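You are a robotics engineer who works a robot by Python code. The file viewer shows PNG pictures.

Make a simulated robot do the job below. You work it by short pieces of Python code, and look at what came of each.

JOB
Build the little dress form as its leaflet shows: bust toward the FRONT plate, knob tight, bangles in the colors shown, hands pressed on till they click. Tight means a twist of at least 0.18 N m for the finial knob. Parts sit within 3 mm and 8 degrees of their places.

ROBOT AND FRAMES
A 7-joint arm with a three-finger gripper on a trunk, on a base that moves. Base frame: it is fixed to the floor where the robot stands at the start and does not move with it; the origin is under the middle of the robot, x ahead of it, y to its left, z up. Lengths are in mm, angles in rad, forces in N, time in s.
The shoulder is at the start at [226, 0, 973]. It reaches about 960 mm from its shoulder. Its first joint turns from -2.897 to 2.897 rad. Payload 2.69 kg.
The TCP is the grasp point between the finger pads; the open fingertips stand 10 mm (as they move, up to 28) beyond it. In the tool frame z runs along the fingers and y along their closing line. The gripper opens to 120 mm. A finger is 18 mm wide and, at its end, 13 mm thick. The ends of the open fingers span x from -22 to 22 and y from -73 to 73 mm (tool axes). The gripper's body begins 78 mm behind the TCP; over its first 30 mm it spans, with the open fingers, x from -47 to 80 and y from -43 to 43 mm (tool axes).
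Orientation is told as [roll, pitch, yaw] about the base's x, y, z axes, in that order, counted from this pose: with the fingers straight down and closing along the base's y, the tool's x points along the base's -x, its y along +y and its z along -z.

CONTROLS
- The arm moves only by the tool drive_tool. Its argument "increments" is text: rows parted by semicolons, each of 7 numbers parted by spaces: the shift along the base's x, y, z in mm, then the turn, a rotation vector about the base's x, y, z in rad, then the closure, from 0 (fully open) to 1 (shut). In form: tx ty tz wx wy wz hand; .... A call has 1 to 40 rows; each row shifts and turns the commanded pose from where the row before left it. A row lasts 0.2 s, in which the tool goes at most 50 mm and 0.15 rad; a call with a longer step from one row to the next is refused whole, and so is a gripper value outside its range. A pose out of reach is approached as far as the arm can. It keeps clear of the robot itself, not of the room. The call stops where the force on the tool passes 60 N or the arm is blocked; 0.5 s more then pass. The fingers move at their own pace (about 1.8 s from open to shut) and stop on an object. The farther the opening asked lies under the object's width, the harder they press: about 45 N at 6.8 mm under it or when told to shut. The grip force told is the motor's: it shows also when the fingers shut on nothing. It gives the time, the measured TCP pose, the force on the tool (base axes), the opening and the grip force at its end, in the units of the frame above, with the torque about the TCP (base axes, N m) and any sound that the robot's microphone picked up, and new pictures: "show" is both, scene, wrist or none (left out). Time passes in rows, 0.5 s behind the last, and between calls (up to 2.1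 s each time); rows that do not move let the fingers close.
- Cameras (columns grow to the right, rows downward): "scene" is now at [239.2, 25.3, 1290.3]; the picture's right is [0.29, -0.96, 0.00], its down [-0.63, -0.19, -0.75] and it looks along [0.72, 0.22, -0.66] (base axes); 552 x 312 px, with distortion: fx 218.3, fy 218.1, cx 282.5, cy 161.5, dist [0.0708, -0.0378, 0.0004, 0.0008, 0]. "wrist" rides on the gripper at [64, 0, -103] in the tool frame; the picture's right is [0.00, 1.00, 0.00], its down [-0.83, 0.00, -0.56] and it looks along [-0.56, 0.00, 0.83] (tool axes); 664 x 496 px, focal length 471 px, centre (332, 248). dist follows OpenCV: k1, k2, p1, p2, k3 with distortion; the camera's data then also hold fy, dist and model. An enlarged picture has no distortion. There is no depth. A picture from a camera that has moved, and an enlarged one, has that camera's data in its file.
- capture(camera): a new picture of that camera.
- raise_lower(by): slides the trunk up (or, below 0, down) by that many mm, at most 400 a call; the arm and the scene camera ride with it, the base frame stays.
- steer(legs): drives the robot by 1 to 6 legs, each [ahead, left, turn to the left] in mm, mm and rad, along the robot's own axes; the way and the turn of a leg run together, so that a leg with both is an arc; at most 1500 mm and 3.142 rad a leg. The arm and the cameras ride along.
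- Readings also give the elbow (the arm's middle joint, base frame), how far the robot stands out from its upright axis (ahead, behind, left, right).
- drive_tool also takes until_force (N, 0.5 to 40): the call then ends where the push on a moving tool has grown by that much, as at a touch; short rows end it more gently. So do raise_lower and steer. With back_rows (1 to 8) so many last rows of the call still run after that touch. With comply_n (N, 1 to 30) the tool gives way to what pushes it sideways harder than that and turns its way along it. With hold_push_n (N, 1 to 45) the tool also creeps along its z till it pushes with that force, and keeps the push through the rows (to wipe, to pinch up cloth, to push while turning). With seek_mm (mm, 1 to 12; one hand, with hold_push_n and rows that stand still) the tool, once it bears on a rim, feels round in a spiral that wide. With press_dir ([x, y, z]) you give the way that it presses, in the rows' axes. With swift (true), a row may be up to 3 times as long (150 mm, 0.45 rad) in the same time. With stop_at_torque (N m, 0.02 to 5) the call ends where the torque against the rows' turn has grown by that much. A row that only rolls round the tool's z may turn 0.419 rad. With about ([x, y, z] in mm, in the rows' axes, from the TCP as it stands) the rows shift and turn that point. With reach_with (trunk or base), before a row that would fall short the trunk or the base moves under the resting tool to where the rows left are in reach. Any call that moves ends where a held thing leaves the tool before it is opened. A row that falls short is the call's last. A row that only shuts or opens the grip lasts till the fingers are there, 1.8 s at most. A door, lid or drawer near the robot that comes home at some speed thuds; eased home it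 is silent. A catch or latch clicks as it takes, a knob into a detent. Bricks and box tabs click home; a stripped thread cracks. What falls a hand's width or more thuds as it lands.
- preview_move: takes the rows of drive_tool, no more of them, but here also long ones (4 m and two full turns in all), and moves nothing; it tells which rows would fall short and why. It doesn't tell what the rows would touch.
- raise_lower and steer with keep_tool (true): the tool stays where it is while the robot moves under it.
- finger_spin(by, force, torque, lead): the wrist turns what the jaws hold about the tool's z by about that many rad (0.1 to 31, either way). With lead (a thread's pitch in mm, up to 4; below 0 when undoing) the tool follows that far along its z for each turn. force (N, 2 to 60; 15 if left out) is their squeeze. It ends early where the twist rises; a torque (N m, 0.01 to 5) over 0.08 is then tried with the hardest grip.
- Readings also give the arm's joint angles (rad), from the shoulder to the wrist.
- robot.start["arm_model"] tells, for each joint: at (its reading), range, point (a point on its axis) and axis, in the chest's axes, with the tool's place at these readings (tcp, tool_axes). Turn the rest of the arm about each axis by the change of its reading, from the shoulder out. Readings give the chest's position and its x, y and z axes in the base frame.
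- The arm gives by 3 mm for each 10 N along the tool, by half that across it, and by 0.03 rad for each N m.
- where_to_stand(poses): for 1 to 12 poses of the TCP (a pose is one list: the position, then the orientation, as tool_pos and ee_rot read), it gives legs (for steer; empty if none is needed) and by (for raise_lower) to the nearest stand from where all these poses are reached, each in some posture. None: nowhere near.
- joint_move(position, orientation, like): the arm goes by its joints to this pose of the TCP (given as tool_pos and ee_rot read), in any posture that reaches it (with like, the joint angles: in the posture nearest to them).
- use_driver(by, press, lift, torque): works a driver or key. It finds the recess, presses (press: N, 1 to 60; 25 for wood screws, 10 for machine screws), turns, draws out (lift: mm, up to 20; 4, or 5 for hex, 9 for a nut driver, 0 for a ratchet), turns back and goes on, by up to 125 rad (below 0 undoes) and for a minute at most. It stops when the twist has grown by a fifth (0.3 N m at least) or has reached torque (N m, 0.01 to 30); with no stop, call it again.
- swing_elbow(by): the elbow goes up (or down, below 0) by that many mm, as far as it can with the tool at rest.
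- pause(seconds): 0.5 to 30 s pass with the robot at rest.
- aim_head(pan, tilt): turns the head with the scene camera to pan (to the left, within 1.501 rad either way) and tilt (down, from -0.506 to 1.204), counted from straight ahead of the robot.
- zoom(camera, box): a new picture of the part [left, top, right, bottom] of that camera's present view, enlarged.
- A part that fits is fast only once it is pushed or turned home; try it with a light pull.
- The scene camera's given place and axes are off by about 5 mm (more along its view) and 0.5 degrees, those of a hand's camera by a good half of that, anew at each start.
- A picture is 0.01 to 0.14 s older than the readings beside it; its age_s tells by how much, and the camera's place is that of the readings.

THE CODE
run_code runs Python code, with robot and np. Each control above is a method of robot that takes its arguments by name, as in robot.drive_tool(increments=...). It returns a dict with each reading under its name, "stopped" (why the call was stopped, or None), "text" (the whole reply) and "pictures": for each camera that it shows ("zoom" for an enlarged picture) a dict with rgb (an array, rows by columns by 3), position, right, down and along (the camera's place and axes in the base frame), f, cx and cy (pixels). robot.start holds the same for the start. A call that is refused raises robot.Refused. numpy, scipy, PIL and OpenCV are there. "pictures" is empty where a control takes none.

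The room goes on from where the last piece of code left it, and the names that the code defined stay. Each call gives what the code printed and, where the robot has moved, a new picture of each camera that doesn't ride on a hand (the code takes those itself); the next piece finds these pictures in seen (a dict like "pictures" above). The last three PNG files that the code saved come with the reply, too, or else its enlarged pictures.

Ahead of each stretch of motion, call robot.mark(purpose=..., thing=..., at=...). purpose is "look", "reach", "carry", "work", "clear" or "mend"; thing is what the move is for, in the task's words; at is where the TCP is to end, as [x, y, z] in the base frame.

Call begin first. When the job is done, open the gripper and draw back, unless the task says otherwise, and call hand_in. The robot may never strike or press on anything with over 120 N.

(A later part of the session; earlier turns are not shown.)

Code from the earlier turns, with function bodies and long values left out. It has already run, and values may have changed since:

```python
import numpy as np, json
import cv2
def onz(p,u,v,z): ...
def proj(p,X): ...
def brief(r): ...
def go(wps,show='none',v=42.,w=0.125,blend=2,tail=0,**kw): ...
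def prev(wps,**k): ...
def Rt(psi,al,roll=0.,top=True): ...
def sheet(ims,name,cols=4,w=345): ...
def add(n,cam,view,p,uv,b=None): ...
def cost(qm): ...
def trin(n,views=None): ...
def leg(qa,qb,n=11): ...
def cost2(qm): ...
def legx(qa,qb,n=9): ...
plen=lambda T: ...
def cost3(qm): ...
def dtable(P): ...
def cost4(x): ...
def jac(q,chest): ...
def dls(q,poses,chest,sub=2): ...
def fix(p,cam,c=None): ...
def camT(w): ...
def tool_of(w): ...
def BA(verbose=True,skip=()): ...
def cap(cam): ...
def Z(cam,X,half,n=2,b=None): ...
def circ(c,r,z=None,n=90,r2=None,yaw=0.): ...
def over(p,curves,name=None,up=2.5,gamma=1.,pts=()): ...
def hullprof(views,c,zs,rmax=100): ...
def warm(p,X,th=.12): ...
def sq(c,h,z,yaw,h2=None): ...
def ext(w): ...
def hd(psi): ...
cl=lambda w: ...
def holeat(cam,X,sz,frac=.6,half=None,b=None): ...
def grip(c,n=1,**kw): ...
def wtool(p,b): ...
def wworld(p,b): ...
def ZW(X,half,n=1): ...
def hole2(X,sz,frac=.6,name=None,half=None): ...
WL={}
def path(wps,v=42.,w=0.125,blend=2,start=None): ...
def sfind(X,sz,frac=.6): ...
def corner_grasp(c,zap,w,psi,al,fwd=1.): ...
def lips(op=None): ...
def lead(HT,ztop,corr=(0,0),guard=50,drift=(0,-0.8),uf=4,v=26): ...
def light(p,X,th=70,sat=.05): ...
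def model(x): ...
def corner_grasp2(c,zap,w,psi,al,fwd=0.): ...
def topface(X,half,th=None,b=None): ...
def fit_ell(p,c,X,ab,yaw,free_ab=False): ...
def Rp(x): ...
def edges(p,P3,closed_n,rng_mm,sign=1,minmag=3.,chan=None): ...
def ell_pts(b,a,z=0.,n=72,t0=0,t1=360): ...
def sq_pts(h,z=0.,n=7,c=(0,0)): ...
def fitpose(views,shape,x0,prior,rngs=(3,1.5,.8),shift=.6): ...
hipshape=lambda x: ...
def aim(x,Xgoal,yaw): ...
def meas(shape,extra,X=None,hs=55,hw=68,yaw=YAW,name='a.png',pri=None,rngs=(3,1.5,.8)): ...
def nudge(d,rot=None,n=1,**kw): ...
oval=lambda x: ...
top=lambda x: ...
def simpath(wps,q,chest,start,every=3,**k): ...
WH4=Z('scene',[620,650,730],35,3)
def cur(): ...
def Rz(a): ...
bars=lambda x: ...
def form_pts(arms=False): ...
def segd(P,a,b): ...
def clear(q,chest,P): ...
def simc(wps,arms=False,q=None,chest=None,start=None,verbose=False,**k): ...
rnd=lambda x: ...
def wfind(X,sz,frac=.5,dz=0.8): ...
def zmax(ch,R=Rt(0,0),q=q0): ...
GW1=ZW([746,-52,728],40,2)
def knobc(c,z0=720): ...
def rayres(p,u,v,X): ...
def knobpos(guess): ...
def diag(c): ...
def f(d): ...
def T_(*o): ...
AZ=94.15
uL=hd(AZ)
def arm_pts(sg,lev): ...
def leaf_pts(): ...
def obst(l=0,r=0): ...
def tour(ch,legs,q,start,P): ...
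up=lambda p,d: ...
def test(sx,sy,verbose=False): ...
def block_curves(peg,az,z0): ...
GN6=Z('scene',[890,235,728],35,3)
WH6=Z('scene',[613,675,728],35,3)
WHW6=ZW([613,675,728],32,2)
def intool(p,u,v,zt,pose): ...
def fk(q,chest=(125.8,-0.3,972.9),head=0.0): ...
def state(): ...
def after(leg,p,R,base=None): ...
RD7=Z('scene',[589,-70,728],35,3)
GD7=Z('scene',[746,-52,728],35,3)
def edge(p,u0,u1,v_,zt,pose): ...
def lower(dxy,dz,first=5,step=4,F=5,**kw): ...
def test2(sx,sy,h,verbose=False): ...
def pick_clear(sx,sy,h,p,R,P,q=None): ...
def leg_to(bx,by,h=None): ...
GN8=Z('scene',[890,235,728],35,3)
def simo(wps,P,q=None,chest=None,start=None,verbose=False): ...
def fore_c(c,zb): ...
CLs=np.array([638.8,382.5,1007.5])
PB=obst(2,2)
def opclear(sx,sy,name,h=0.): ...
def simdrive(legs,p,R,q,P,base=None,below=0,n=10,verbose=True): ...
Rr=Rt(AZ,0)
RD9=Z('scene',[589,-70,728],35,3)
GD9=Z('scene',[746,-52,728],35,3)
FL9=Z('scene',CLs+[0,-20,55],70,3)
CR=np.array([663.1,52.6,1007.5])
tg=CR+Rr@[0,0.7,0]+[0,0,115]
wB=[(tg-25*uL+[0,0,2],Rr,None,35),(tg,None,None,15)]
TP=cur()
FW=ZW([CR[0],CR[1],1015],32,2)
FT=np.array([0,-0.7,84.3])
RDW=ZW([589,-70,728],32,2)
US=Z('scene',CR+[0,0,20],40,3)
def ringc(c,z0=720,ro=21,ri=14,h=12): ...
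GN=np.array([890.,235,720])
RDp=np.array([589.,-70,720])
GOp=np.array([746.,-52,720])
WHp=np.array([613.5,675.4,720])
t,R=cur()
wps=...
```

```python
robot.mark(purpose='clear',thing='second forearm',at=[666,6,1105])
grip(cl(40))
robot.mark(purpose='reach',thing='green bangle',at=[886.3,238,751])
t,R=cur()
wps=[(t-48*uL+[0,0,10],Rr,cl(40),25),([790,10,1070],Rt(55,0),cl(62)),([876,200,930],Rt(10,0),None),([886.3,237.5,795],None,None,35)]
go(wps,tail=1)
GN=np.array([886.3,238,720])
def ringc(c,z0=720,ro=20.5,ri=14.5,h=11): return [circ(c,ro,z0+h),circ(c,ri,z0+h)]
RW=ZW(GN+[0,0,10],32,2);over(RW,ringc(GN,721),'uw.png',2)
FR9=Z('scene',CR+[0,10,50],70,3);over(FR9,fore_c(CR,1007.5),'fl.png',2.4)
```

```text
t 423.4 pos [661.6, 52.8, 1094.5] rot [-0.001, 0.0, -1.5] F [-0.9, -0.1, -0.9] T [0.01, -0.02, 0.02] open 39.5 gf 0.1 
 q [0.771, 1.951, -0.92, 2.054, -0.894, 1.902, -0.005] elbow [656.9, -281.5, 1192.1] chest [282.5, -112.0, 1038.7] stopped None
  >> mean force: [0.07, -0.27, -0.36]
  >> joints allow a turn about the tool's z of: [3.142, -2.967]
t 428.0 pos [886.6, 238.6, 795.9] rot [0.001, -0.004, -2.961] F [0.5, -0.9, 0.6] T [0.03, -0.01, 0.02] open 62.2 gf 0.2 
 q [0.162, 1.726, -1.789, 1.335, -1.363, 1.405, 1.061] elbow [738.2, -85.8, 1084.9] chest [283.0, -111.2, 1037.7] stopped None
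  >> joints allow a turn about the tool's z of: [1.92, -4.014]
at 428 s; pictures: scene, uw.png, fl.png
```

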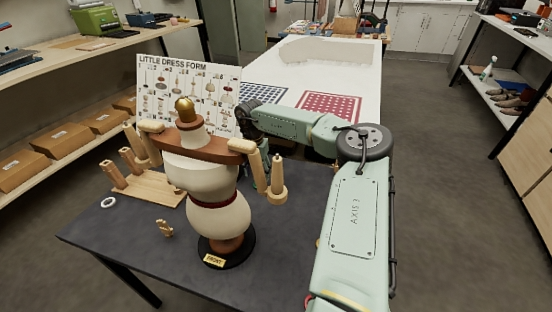

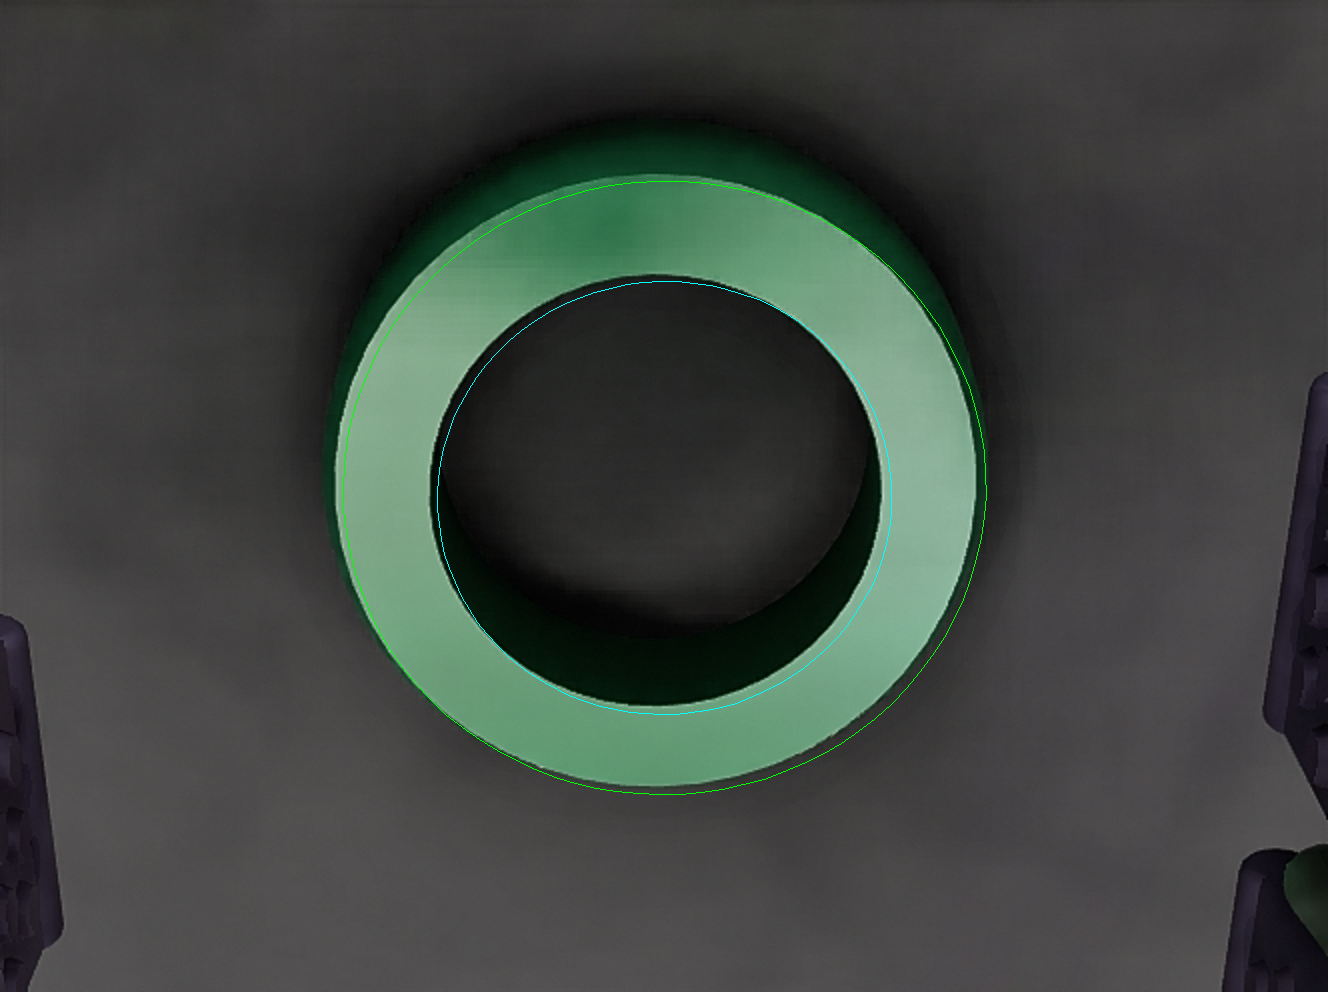

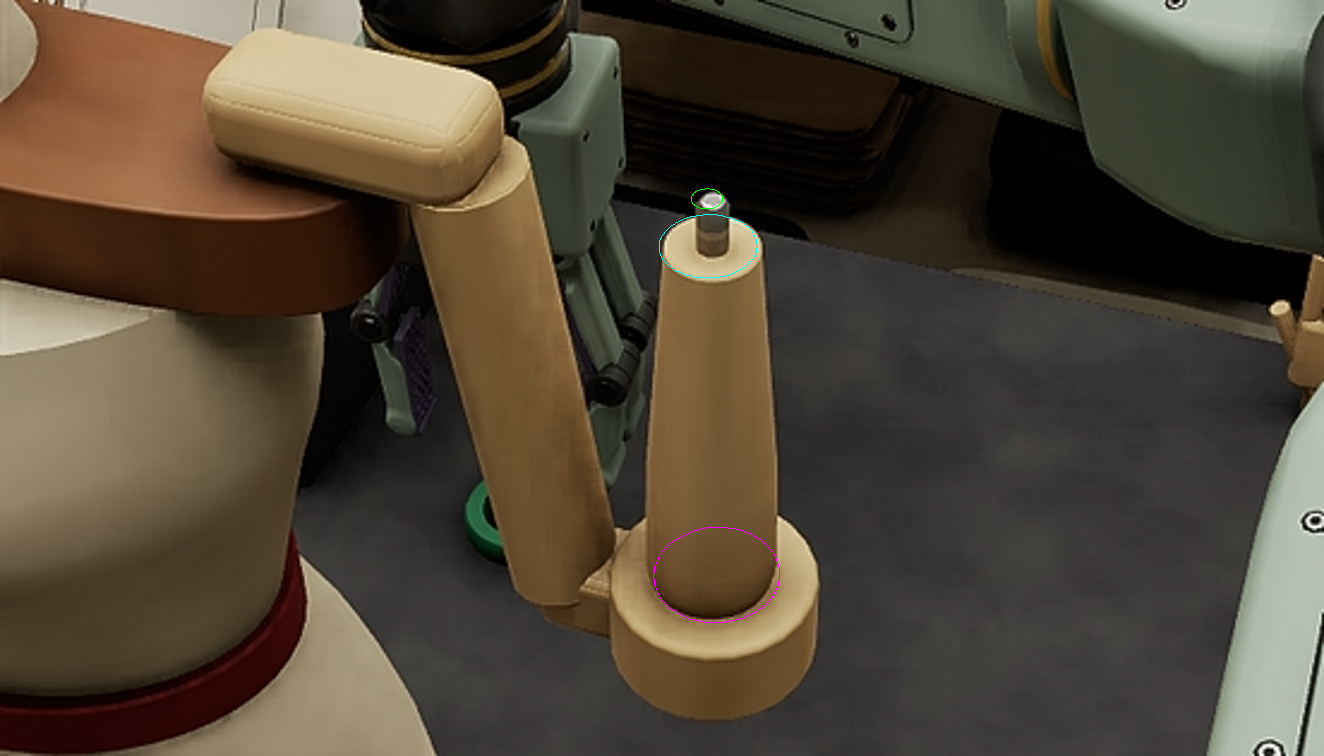

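```python
def ringfind(p,guess,z):
    """centre of the ring's flat top, by the edges of its bore and rim"""
    g=cv2.GaussianBlur(p['rgb'].astype(np.float32),(0,0),1.2)
    from scipy.ndimage import map_coordinates
    def samp(c,r):
        uv=proj(p,circ(c,r,z,72));ok=(uv[:,0]>1)&(uv[:,0]<g.shape[1]-2)&(uv[:,1]>1)&(uv[:,1]<g.shape[0]-2)
        return np.stack([map_coordinates(g[...,k],[uv[:,1],uv[:,0]],order=1,mode='nearest') for k in range(3)],1)*ok[:,None]
    def sc(c): return (samp(c,15.0)-samp(c,13.9)).sum()+(samp(c,19.9)-samp(c,21.0)).sum()
    best=np.array(guess[:2],float)
    for st,n in[(1.,6),(.2,5)]:
        cs=[best+[i*st,j*st] for i in range(-n,n+1) for j in range(-n,n+1)];best=max(cs,key=lambda c:sc(np.r_[c,z]))
    return np.r_[best,z]
Xr=ringfind(RW,GN,732);print(Xr,onz(RW,655.5/2-.25,489/2-.25,732))
R_=Rt(10,0);tg=Xr+R_@[0,0.7,0];tg[2]=750.8
go([(tg,R_,cl(56))],v=22,tail=1)
r=grip(cl(34));TG5=cur()
RG5=ZW(Xr,32,2);over(RG5,ringc(TG5[0]+TG5[1]@[0,-0.7,0],721),'uw.png',2)
```

```text
[886.9 238.8 732. ] [887.44 238.81 732.  ]
t 429.3 pos [886.4, 237.2, 750.8] rot [0.003, 0.003, -2.968] F [-0.1, -0.3, -1.0] T [0.0, 0.02, -0.04] open 56.6 gf 0.1 
 q [0.155, 1.669, -1.834, 1.333, -1.414, 1.339, 1.08] elbow [741.6, -83.2, 1061.9] chest [283.1, -111.1, 1037.7] stopped None
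  >> joints allow a turn about the tool's z of: [1.92, -4.014]
t 430.5 pos [886.4, 237.3, 750.9] rot [0.003, 0.005, -2.968] F [0.0, 0.9, 1.0] T [0.0, 0.0, -0.03] open 42.4 gf 43.3 
 q [0.155, 1.669, -1.834, 1.333, -1.414, 1.339, 1.08] elbow [741.6, -83.2, 1061.9] chest [283.0, -111.2, 1037.7] stopped None
  >> mean force: [-0.31, 0.15, -0.11]
  >> joints allow a turn about the tool's z of: [1.92, -4.014]
at 431 s; pictures: scene, uw.png
```

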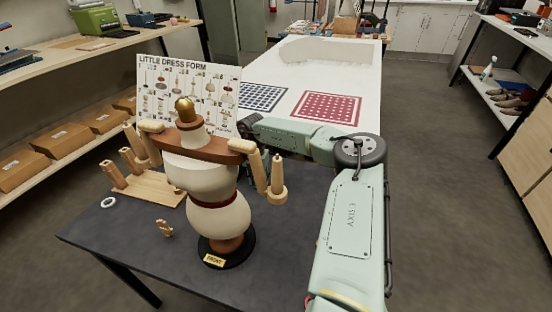

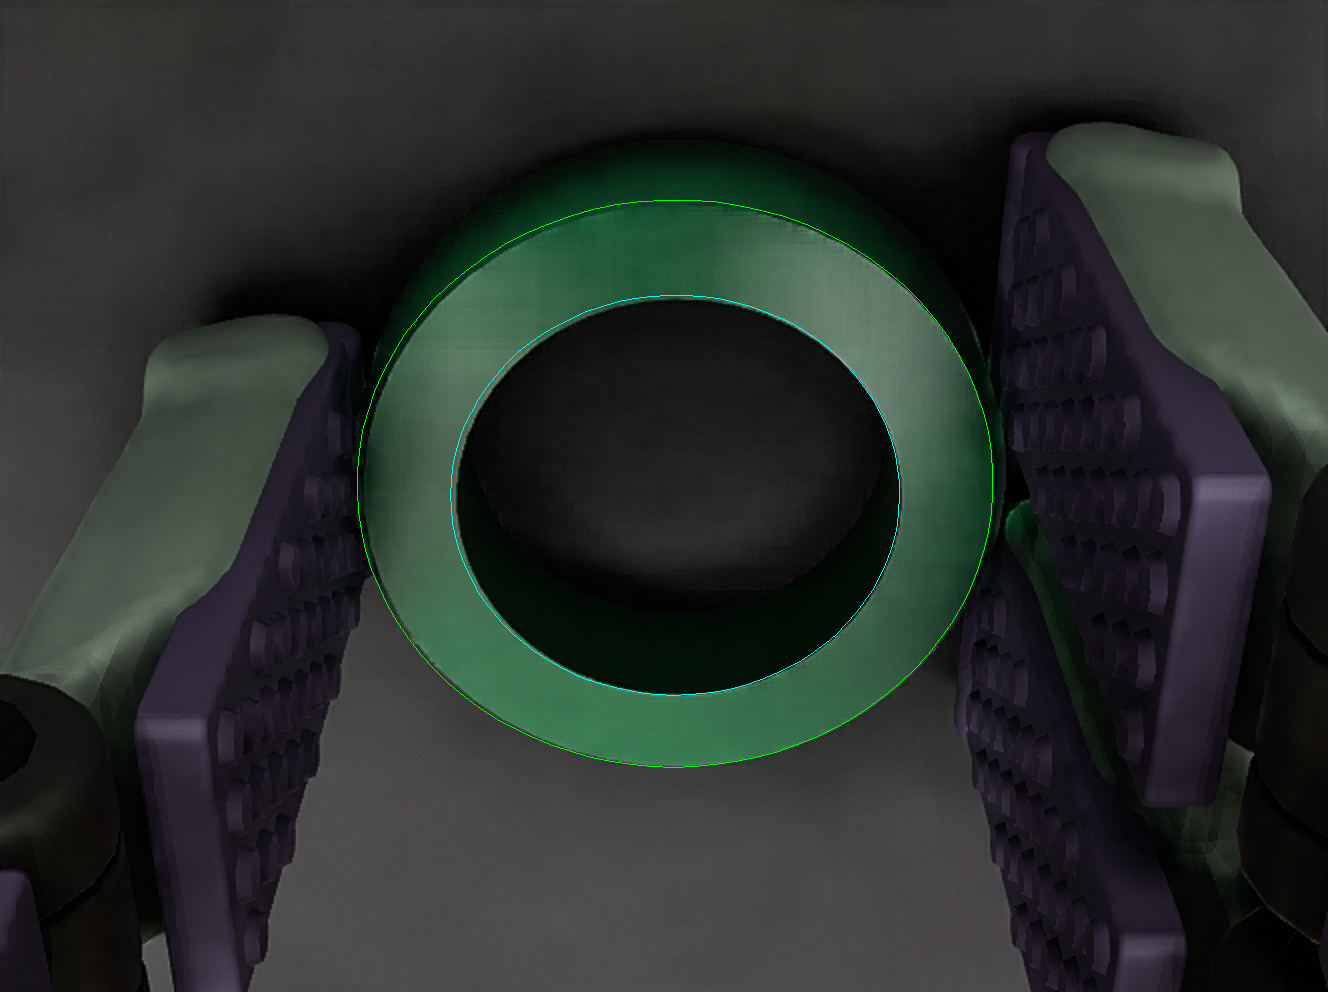

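```python
t,R=cur()
wA=[(t+[-2,-4,45],None,None,25),([872,195,930],None,None),([790,10,1075],Rt(50,0),None),([665,-50,1138],Rt(AZ,0),None)]
qa,ea=simo(wA,PB);prev(wA)
lg=leg_to(-95,107,0.1)
pp,RR_,ch,bs=simdrive([lg],ea[0],ea[1],qa,PB,below=30,verbose=False);print(pp)
wB=[([560,360,1146],Rr,None),(up(CLs,139),None,None,25)]
qb,eb=simo(wB+[(up(CLs,34),None,None)],PB,q=qa,chest=ch,start=(pp,RR_,0),verbose=True)
wC=[(up(CLs,139),None,None),([530,300,1140],None,None),([520,80,1050],None,None),(up(RDp,180),None,None),(up(RDp,31),None,None)]
qc_,ec=simo(wC,PB,q=qb,chest=ch,start=eb)
wD=[(up(RDp,250),None,None),([620,0,1140],None,None),(up(CR,139),None,None),(up(CR,34),None,None)]
qd,ed=simo(wD,PB,q=qc_,chest=ch,start=ec)
wE=[(up(CR,139),None,None),([700,-50,1120],None,None),(up(GOp,200),None,None),(up(GOp,31),None,None)]
qe,ee=simo(wE,PB,q=qd,chest=ch,start=ed,verbose=True)
```

```text
rows 20 min clearance {'upper': 69, 'fore': 58, 'wrist': 92, 'cam': 112} max ik err 0.1 max q1 1.09 end q [ 1.09  1.96 -0.78  2.02 -0.8   2.01 -0.26] elbow [ 582. -356. 1199.]
20 every row is in reach
drive min {'upper': 246, 'fore': 208, 'wrist': 114, 'cam': 123, 'tool': 69, 'table': 85}
[ 414.63  182.77 1138.  ]
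rows 14 min clearance {'upper': 136, 'fore': 47, 'wrist': 0, 'cam': 60} max ik err 0.2 max q1 1.05 end q [ 0.34  1.97 -1.43  1.3  -1.22  1.81 -0.52] elbow [ 459.   84. 1181.]
[ 421.  191. 1138.] [ 1.05  1.98 -0.81  2.   -0.81  1.99 -0.26] [ 336. -117. 1204.] {'upper': 312, 'fore': 238, 'wrist': 175, 'cam': 211}
[ 489.  273. 1142.] [ 0.78  2.08 -1.02  1.75 -0.93  1.94 -0.3 ] [ 386.  -40. 1228.] {'upper': 250, 'fore': 185, 'wrist': 123, 'cam': 179}
[ 563.  356. 1146.] [ 0.46  2.12 -1.25  1.39 -1.05  1.94 -0.41] [ 424.   56. 1235.] {'upper': 194, 'fore': 140, 'wrist': 112, 'cam': 153}
[ 628.  379. 1140.] [ 0.27  2.1  -1.37  1.09 -1.16  1.96 -0.59] [ 439.  111. 1225.] {'upper': 163, 'fore': 107, 'wrist': 96, 'cam': 139}
[ 639.  382. 1052.] [ 0.34  1.98 -1.42  1.27 -1.21  1.82 -0.53] [ 457.   87. 1186.] {'upper': 139, 'fore': 52, 'wrist': 11, 'cam': 67}
rows 23 min clearance {'upper': 139, 'fore': 53, 'wrist': 11, 'cam': 46} max ik err 0.2 max q1 1.41 end q [ 1.41  1.36 -1.53  1.8  -1.77  1.65 -1.17] elbow [ 253. -202.  964.]
rows 16 min clearance {'upper': 276, 'fore': 66, 'wrist': 0, 'cam': 18} max ik err 0.2 max q1 1.41 end q [ 1.01  1.91 -1.32  1.43 -1.26  1.86 -1.03] elbow [ 363. -116. 1165.]
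rows 17 min clearance {'upper': 236, 'fore': 41, 'wrist': 11, 'cam': 29} max ik err 0.2 max q1 1.01 end q [ 0.96  1.51 -1.63  1.14 -1.6   1.49 -1.36] elbow [ 392. -119. 1015.]
[ 663.   53. 1052.] [ 1.01  1.92 -1.31  1.41 -1.25  1.87 -1.04] [ 363. -113. 1171.] {'upper': 278, 'fore': 115, 'wrist': 11, 'cam': 29}
[ 669.   36. 1136.] [ 0.93  2.04 -1.27  1.16 -1.22  2.   -1.17] [ 368.  -82. 1209.] {'upper': 272, 'fore': 181, 'wrist': 95, 'cam': 97}
[ 704.  -46. 1098.] [ 0.93  1.98 -1.36  0.97 -1.33  1.96 -1.41] [ 375.  -89. 1188.] {'upper': 262, 'fore': 166, 'wrist': 98, 'cam': 90}
[731. -51. 985.] [ 0.95  1.82 -1.44  1.08 -1.4   1.8  -1.38] [ 385. -109. 1132.] {'upper': 251, 'fore': 93, 'wrist': 61, 'cam': 36}
[746. -52. 868.] [ 0.96  1.67 -1.53  1.13 -1.5   1.65 -1.36] [ 391. -118. 1074.] {'upper': 242, 'fore': 54, 'wrist': 56, 'cam': 37}
[746. -52. 762.] [ 0.96  1.53 -1.62  1.14 -1.59  1.51 -1.36] [ 391. -120. 1021.] {'upper': 237, 'fore': 41, 'wrist': 56, 'cam': 97}
at 431 s; pictures: scene
```

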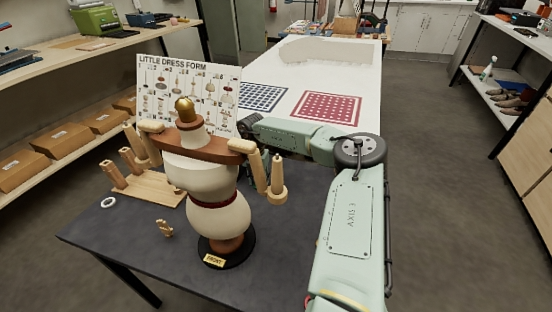

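```python
robot.mark(purpose='carry',thing='green bangle',at=[638.8,382.5,1041])
wA[-1]=([665,-50,1138],Rt(AZ+10,0),None)
go(wA)
H2B=Z('scene',[1064,-29,760],60,3)
lg=leg_to(-93,164,-0.15);t,R=cur()
simdrive([lg],t,R,state()[0],PB,below=30,verbose=False)
r=brief(robot.steer(legs=[lg]))
FLm=Z('scene',CLs+[0,-5,75],45,3);over(FLm,fore_c(CLs,1007.5),'fl.png',2.4)
```

```text
t 435.2 pos [667.1, -51.4, 1137.6] rot [-0.009, -0.001, -1.321] F [-0.1, 0.8, -0.4] T [0.04, 0.02, 0.02] open 42.4 gf 43.4 
 q [1.082, 1.962, -0.785, 2.018, -0.798, 2.014, -0.435] elbow [585.1, -352.2, 1196.3] chest [283.9, -112.1, 1039.0] stopped None
  >> joints allow a turn about the tool's z of: [0.524, -2.443]
drive min {'upper': 250, 'fore': 222, 'wrist': 121, 'cam': 127, 'tool': 85, 'table': 88}
t 438.1 pos [421.2, 113.2, 1138.2] rot [-0.008, 0.001, -1.575] F [-0.6, 0.9, -0.5] T [-0.02, -0.01, 0.01] open 42.4 gf 43.1 
 q [1.08, 1.963, -0.787, 2.018, -0.799, 2.012, -0.433] elbow [266.1, -160.4, 1201.3] chest [36.3, 148.7, 1038.3] stopped None
at 438 s; pictures: scene, fl.png
```

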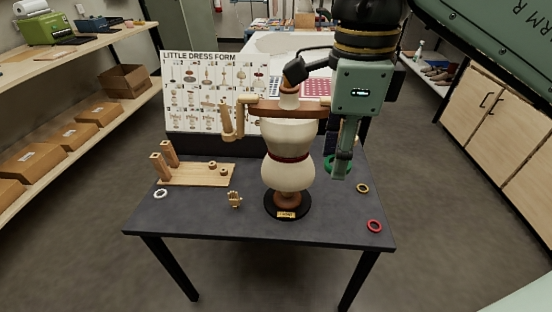

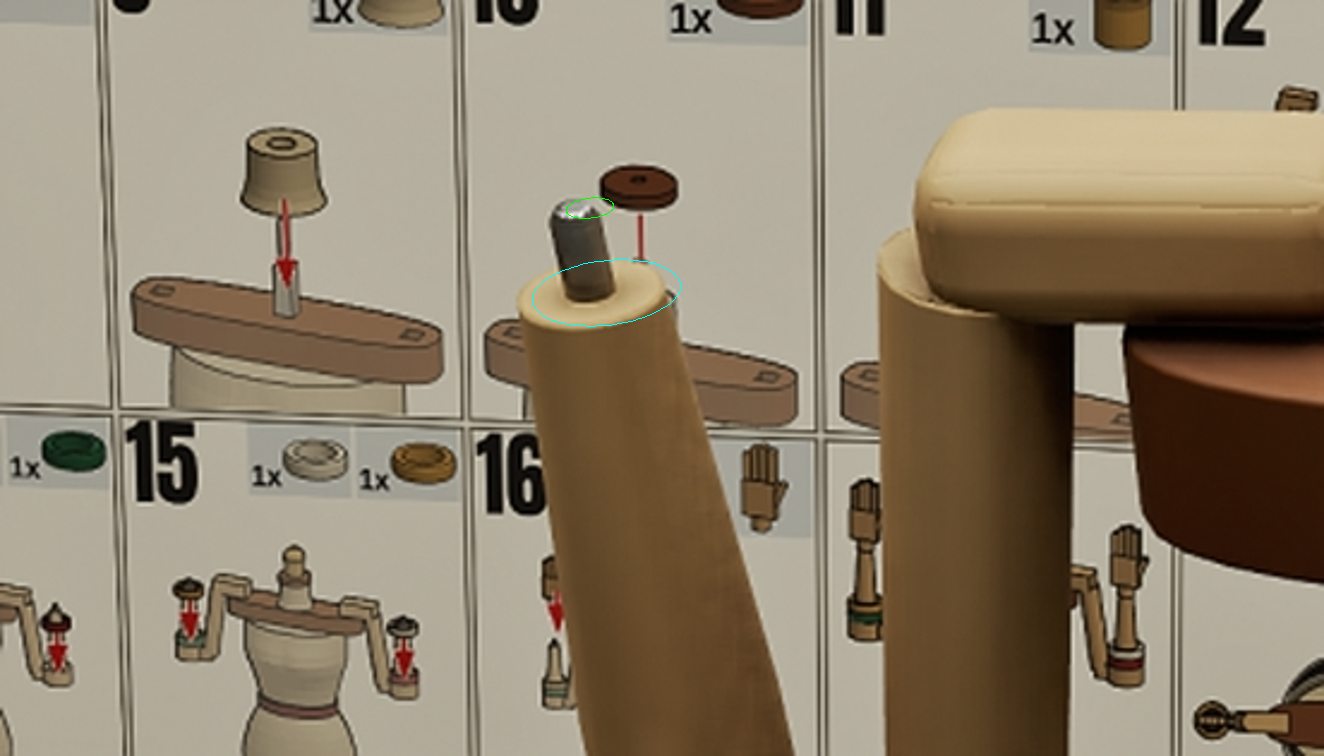

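```python
PINL,e=T_((FLm,573,209,2.4),(FL9,473,157,2.4));print(PINL,e)
RT=np.array([0,-0.5,19.])
tg=PINL+[0,0,31+9]-Rr@[0,-0.5,0]
wB=[([545,340,1146],Rr,None),(tg+[-25,0,2],None,None,35),(tg,None,None,20)]
simo(wB,PB);go(wB,tail=1)
TP=cur();t,R=TP
RW=ZW(PINL+[0,0,5],30,2);over(RW,[circ(PINL,2.7),circ(PINL,8.5,PINL[2]-10.5),circ(t+R@RT,14.5),circ(CLs,21)],'uw.png',2)
US=Z('scene',PINL+[0,0,-20],60,3);over(US,[circ(PINL,2.7),circ(t+R@RT,20.5),circ(t+R@RT,14.5),circ(CLs,21)],'us.png',2.4)
```

```text
[ 639.8  385.1 1102.9] [0.2, 0.2]
rows 12 min clearance {'upper': 160, 'fore': 108, 'wrist': 100, 'cam': 143} max ik err 0.2 max q1 1.06 end q [ 0.01  2.13 -1.44  1.05 -1.12  1.94 -0.63] elbow [ 440.  121. 1233.]
t 441.0 pos [641.1, 386.9, 1143.4] rot [-0.002, 0.0, -1.5] F [0.5, -0.2, 0.1] T [0.02, -0.06, -0.01] open 42.4 gf 43.4 
 q [-0.005, 2.089, -1.372, 1.037, -1.19, 1.983, -0.614] elbow [446.7, 125.8, 1223.6] chest [35.9, 149.1, 1038.5] stopped None
  >> joints allow a turn about the tool's z of: [3.665, -2.269]
at 441 s; pictures: scene, uw.png, us.png
```

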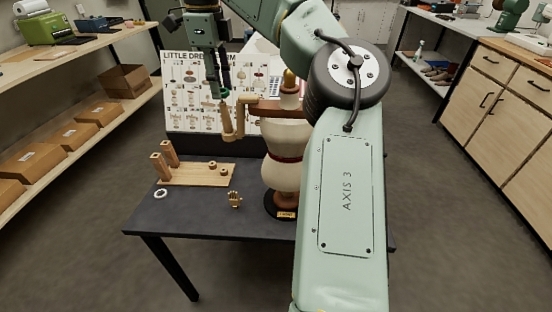

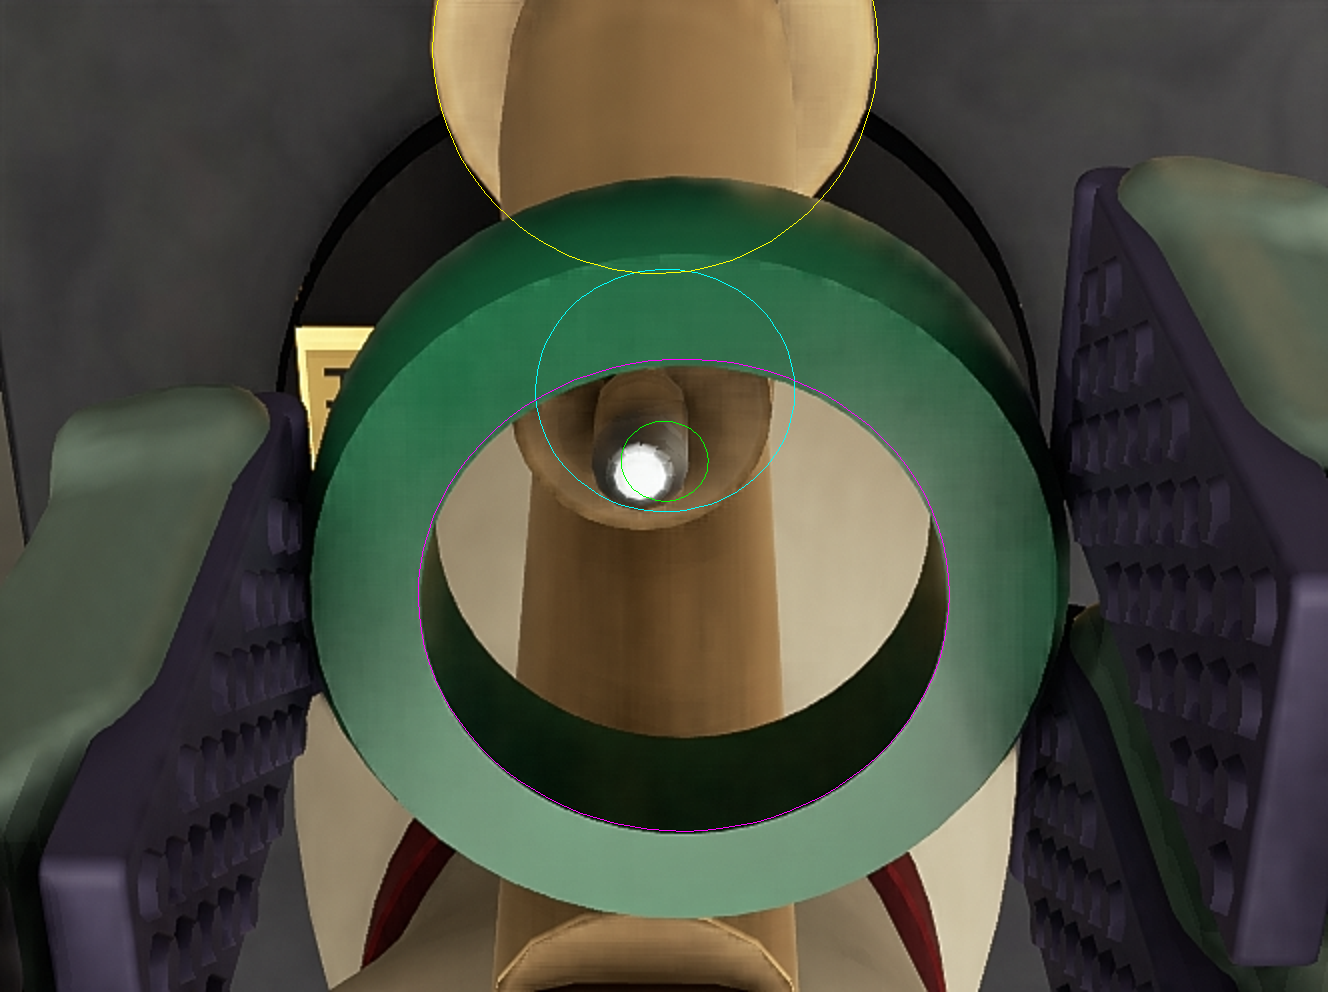

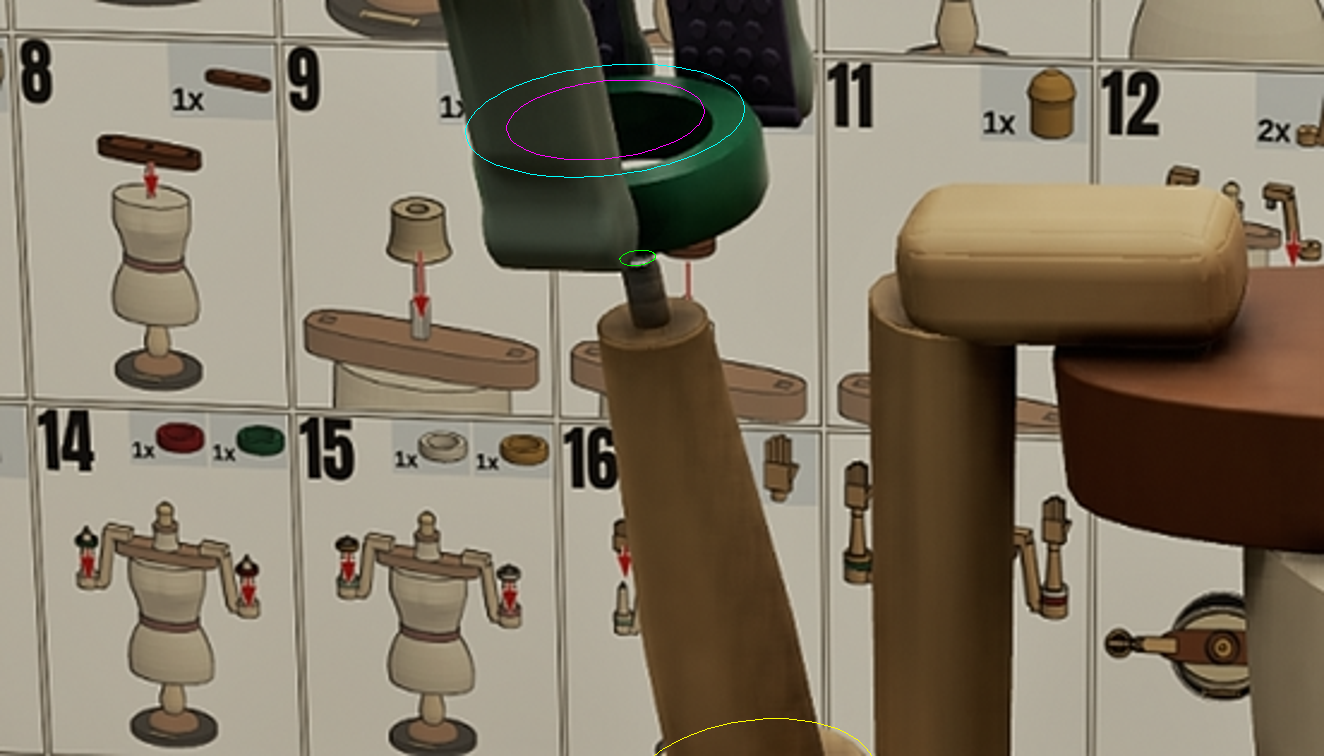

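```python
t,R=cur()
go([(t+[-2.5,-2.6,-14],Rr,None,16),(t+[-2.6,-3.2,-55],None,None,20)],blend=1)
t2,_=cur()
def ringcheck(C,zc):
    t,R=cur();US=Z('scene',[C[0],C[1],zc],48,3);over(US,[circ(C,21),circ(t+R@RT,20.5)],'us.png',2.4)
    RW=ZW([C[0],C[1],zc-5],36,2);over(RW,[circ(C,21),circ(t+R@RT,14.5)],'uw.png',2);return US,RW
r=lower([0,0],t2[2]-1042,first=5,step=5,F=4)
US,RW=ringcheck(CLs,1030)
```

```text
t 442.3 pos [637.9, 382.1, 1089.7] rot [-0.002, 0.002, -1.5] F [-0.1, 1.2, 0.2] T [0.0, 0.0, -0.02] open 42.4 gf 43.2 
 q [0.08, 2.018, -1.374, 1.222, -1.197, 1.888, -0.541] elbow [457.0, 96.3, 1198.5] chest [35.9, 149.1, 1038.5] stopped None
  >> joints allow a turn about the tool's z of: [3.491, -2.443]
t 445.3 pos [639.1, 384.3, 1042.6] rot [-0.001, 0.004, -1.499] F [-0.5, 2.1, 1.1] T [0.08, -0.01, 0.0] open 42.4 gf 42.8 
 q [0.12, 1.955, -1.4, 1.328, -1.225, 1.815, -0.504] elbow [461.0, 82.2, 1177.8] chest [34.3, 150.1, 1038.9] stopped None
  >> joints allow a turn about the tool's z of: [3.491, -2.443]
at 445 s; pictures: scene, us.png, uw.png
```

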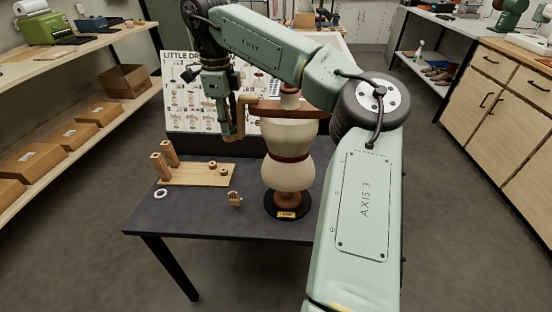

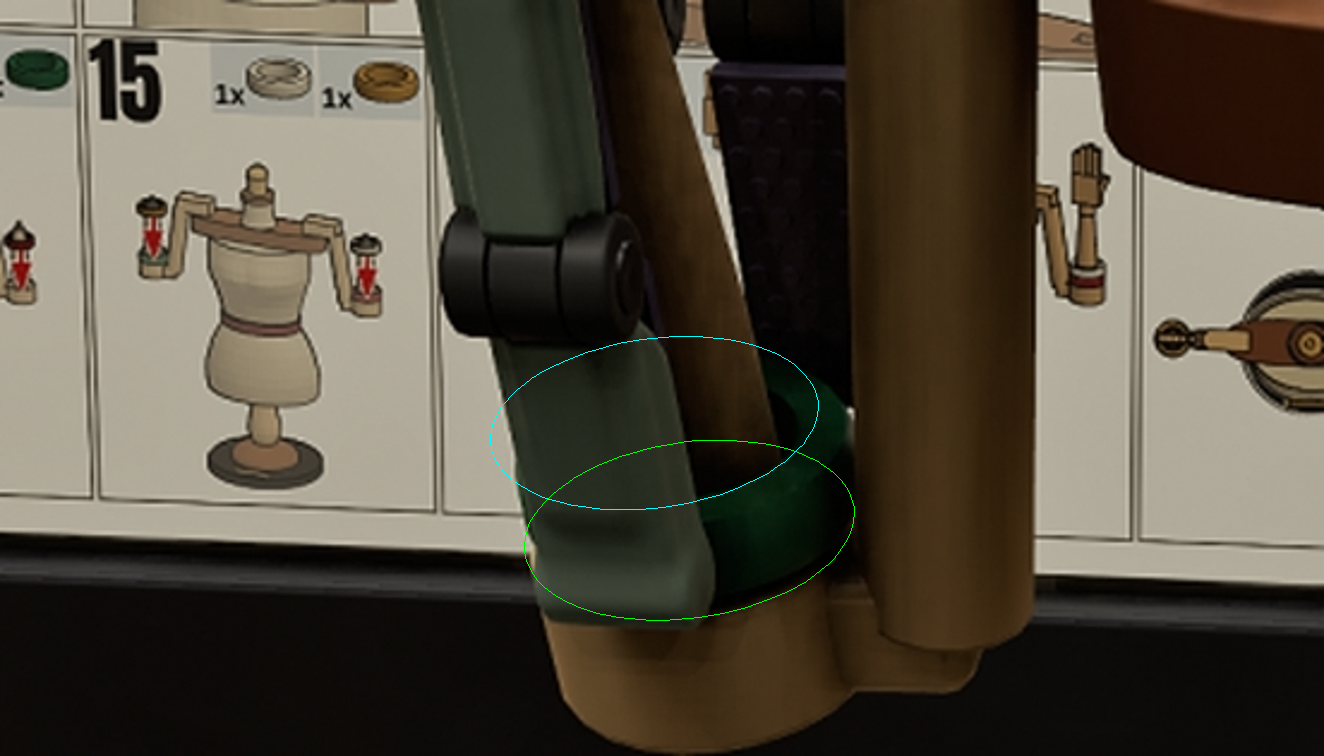

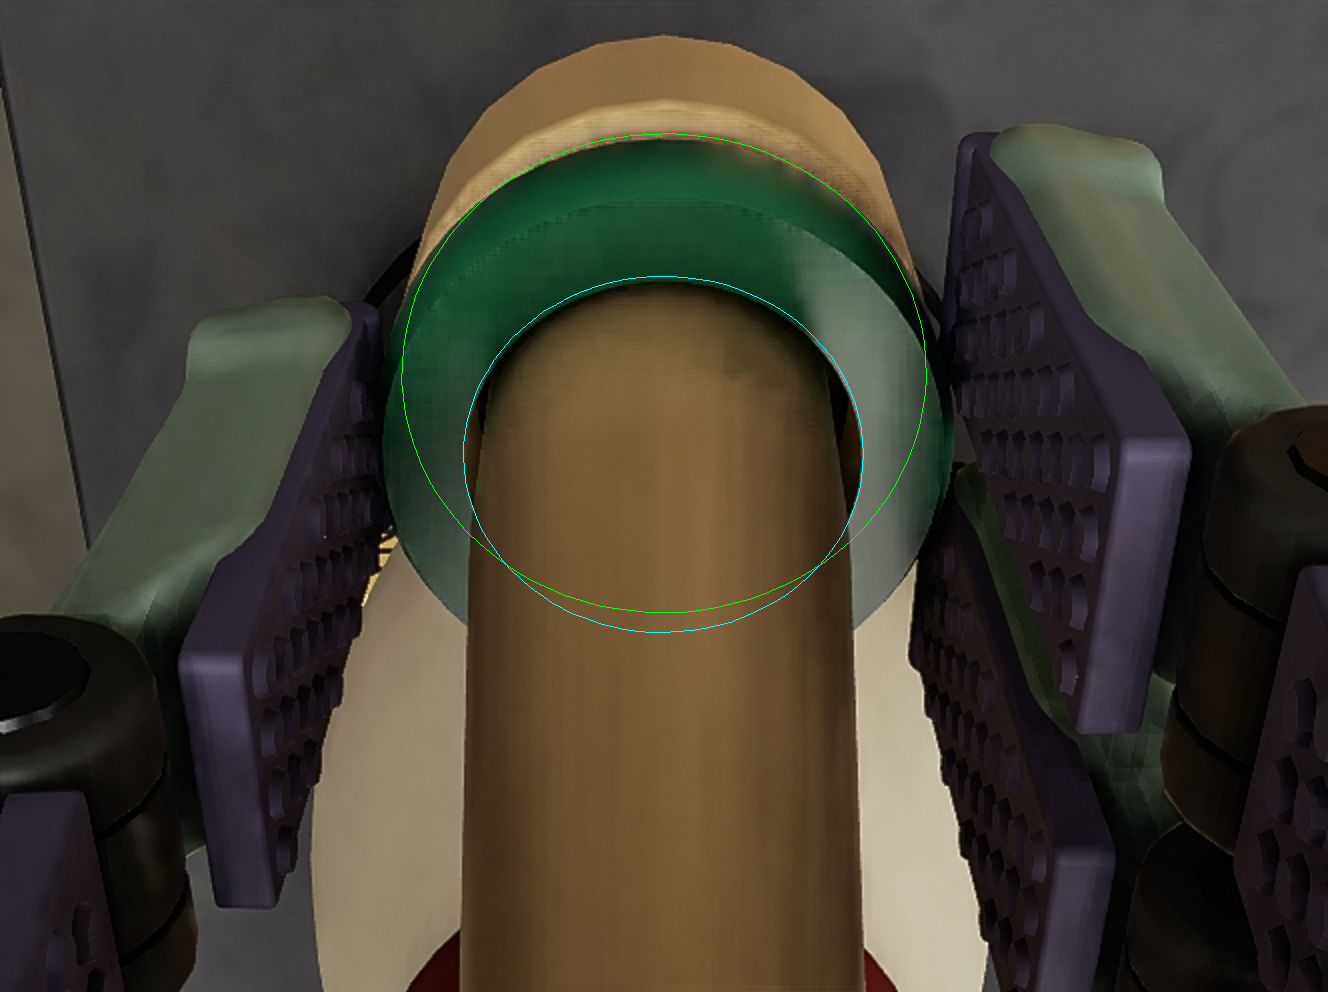

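```python
robot.mark(purpose='clear',thing='green bangle',at=[635,420,1090])
grip(cl(60))
robot.mark(purpose='reach',thing='red bangle',at=[587.7,-68.6,751])
RDp=np.array([587.8,-68.5,720]);t,R=cur()
wps=[(t+[0,1,25],None,None,20),(t+25*uL+[0,0,100],None,None),([540,385,1140],None,None),([490,230,1090],None,None),([520,30,950],None,None),(up(RDp,140)+[-10,5,0],None,None),(up(RDp,75),Rr,None,35)]
simo(wps+[(up(RDp,31),None,None)],PB,verbose=True);prev(wps+[(up(RDp,31),None,None)])
```

```text
t 446.0 pos [639.2, 384.1, 1042.6] rot [-0.001, 0.004, -1.499] F [0.2, 0.3, 0.2] T [0.02, -0.01, -0.03] open 59.7 gf 0.0 
 q [0.12, 1.955, -1.4, 1.328, -1.225, 1.815, -0.504] elbow [461.0, 82.2, 1177.8] chest [34.3, 149.9, 1038.9] stopped None
  >> mean force: [-0.14, 0.7, 0.02]
  >> joints allow a turn about the tool's z of: [3.491, -2.443]
rows 24 min clearance {'upper': 133, 'fore': 48, 'wrist': 7, 'cam': 52} max ik err 0.1 max q1 1.18 end q [ 1.18  1.33 -1.52  1.81 -1.79  1.68 -1.18] elbow [ 251. -196.  956.]
[ 639.  384. 1048.] [ 0.11  1.96 -1.4   1.31 -1.22  1.82 -0.51] [ 462.   85. 1181.] {'upper': 133, 'fore': 48, 'wrist': 7, 'cam': 66}
[ 629.  402. 1128.] [-0.    2.07 -1.37  1.1  -1.18  1.95 -0.55] [ 448.  125. 1217.] {'upper': 147, 'fore': 99, 'wrist': 87, 'cam': 138}
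[ 538.  366. 1134.] [ 0.24  2.09 -1.2   1.52 -1.03  1.91 -0.32] [ 428.   50. 1230.] {'upper': 188, 'fore': 142, 'wrist': 115, 'cam': 159}
[ 499.  256. 1098.] [ 0.6   1.98 -1.04  1.87 -0.99  1.9  -0.31] [ 391.  -62. 1198.] {'upper': 241, 'fore': 151, 'wrist': 91, 'cam': 142}
[ 502.  152. 1035.] [ 0.87  1.79 -1.04  2.04 -1.11  1.91 -0.47] [ 343. -144. 1134.] {'upper': 305, 'fore': 121, 'wrist': 77, 'cam': 98}
[518.  51. 964.] [ 1.08  1.61 -1.14  2.08 -1.31  1.92 -0.74] [ 284. -192. 1068.] {'upper': 364, 'fore': 106, 'wrist': 77, 'cam': 79}
[560. -35. 887.] [ 1.17  1.49 -1.29  1.93 -1.54  1.86 -1.03] [ 257. -204. 1020.] {'upper': 378, 'fore': 74, 'wrist': 58, 'cam': 60}
[586. -68. 790.] [ 1.18  1.38 -1.45  1.82 -1.73  1.73 -1.17] [ 254. -200.  974.] {'upper': 378, 'fore': 66, 'wrist': 65, 'cam': 80}
24 every row is in reach
at 446 s; pictures: scene
```

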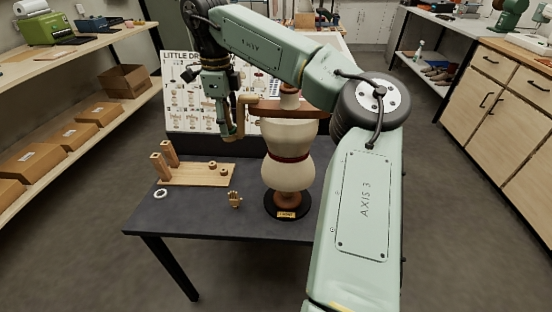

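```python
wps=[(t+[0,1,25],None,None,20),(t+45*uL+[0,0,97],None,None),([545,410,1140],None,None),([490,230,1090],None,None),([520,30,950],None,None),(up(RDp,140)+[-10,5,0],None,None),(up(RDp,75),Rr,None,35)]
go(wps,tail=1)
RW=ZW(RDp+[0,0,10],32,2);Xr=ringfind(RW,RDp,732);print(Xr);over(RW,ringc(Xr,721),'uw.png',2)
US=Z('scene',CLs+[0,-10,40],65,3);over(US,[circ(CLs,21),circ(CLs,20.5,1018.5)],'us.png',2.4)
FRm=Z('scene',CR+[0,5,75],45,3)
```

```text
t 451.2 pos [585.6, -70.9, 795.2] rot [0.001, -0.002, -1.499] F [0.5, 1.3, -0.5] T [0.01, -0.01, -0.02] open 59.7 gf 0.0 
 q [1.187, 1.606, -1.62, 1.822, -1.552, 1.517, -1.155] elbow [251.5, -207.5, 1050.3] chest [34.3, 149.9, 1039.3] stopped None
  >> joints allow a turn about the tool's z of: [4.189, -1.745]
[587.6 -67.7 732. ]
at 451 s; pictures: scene, uw.png, us.png
```

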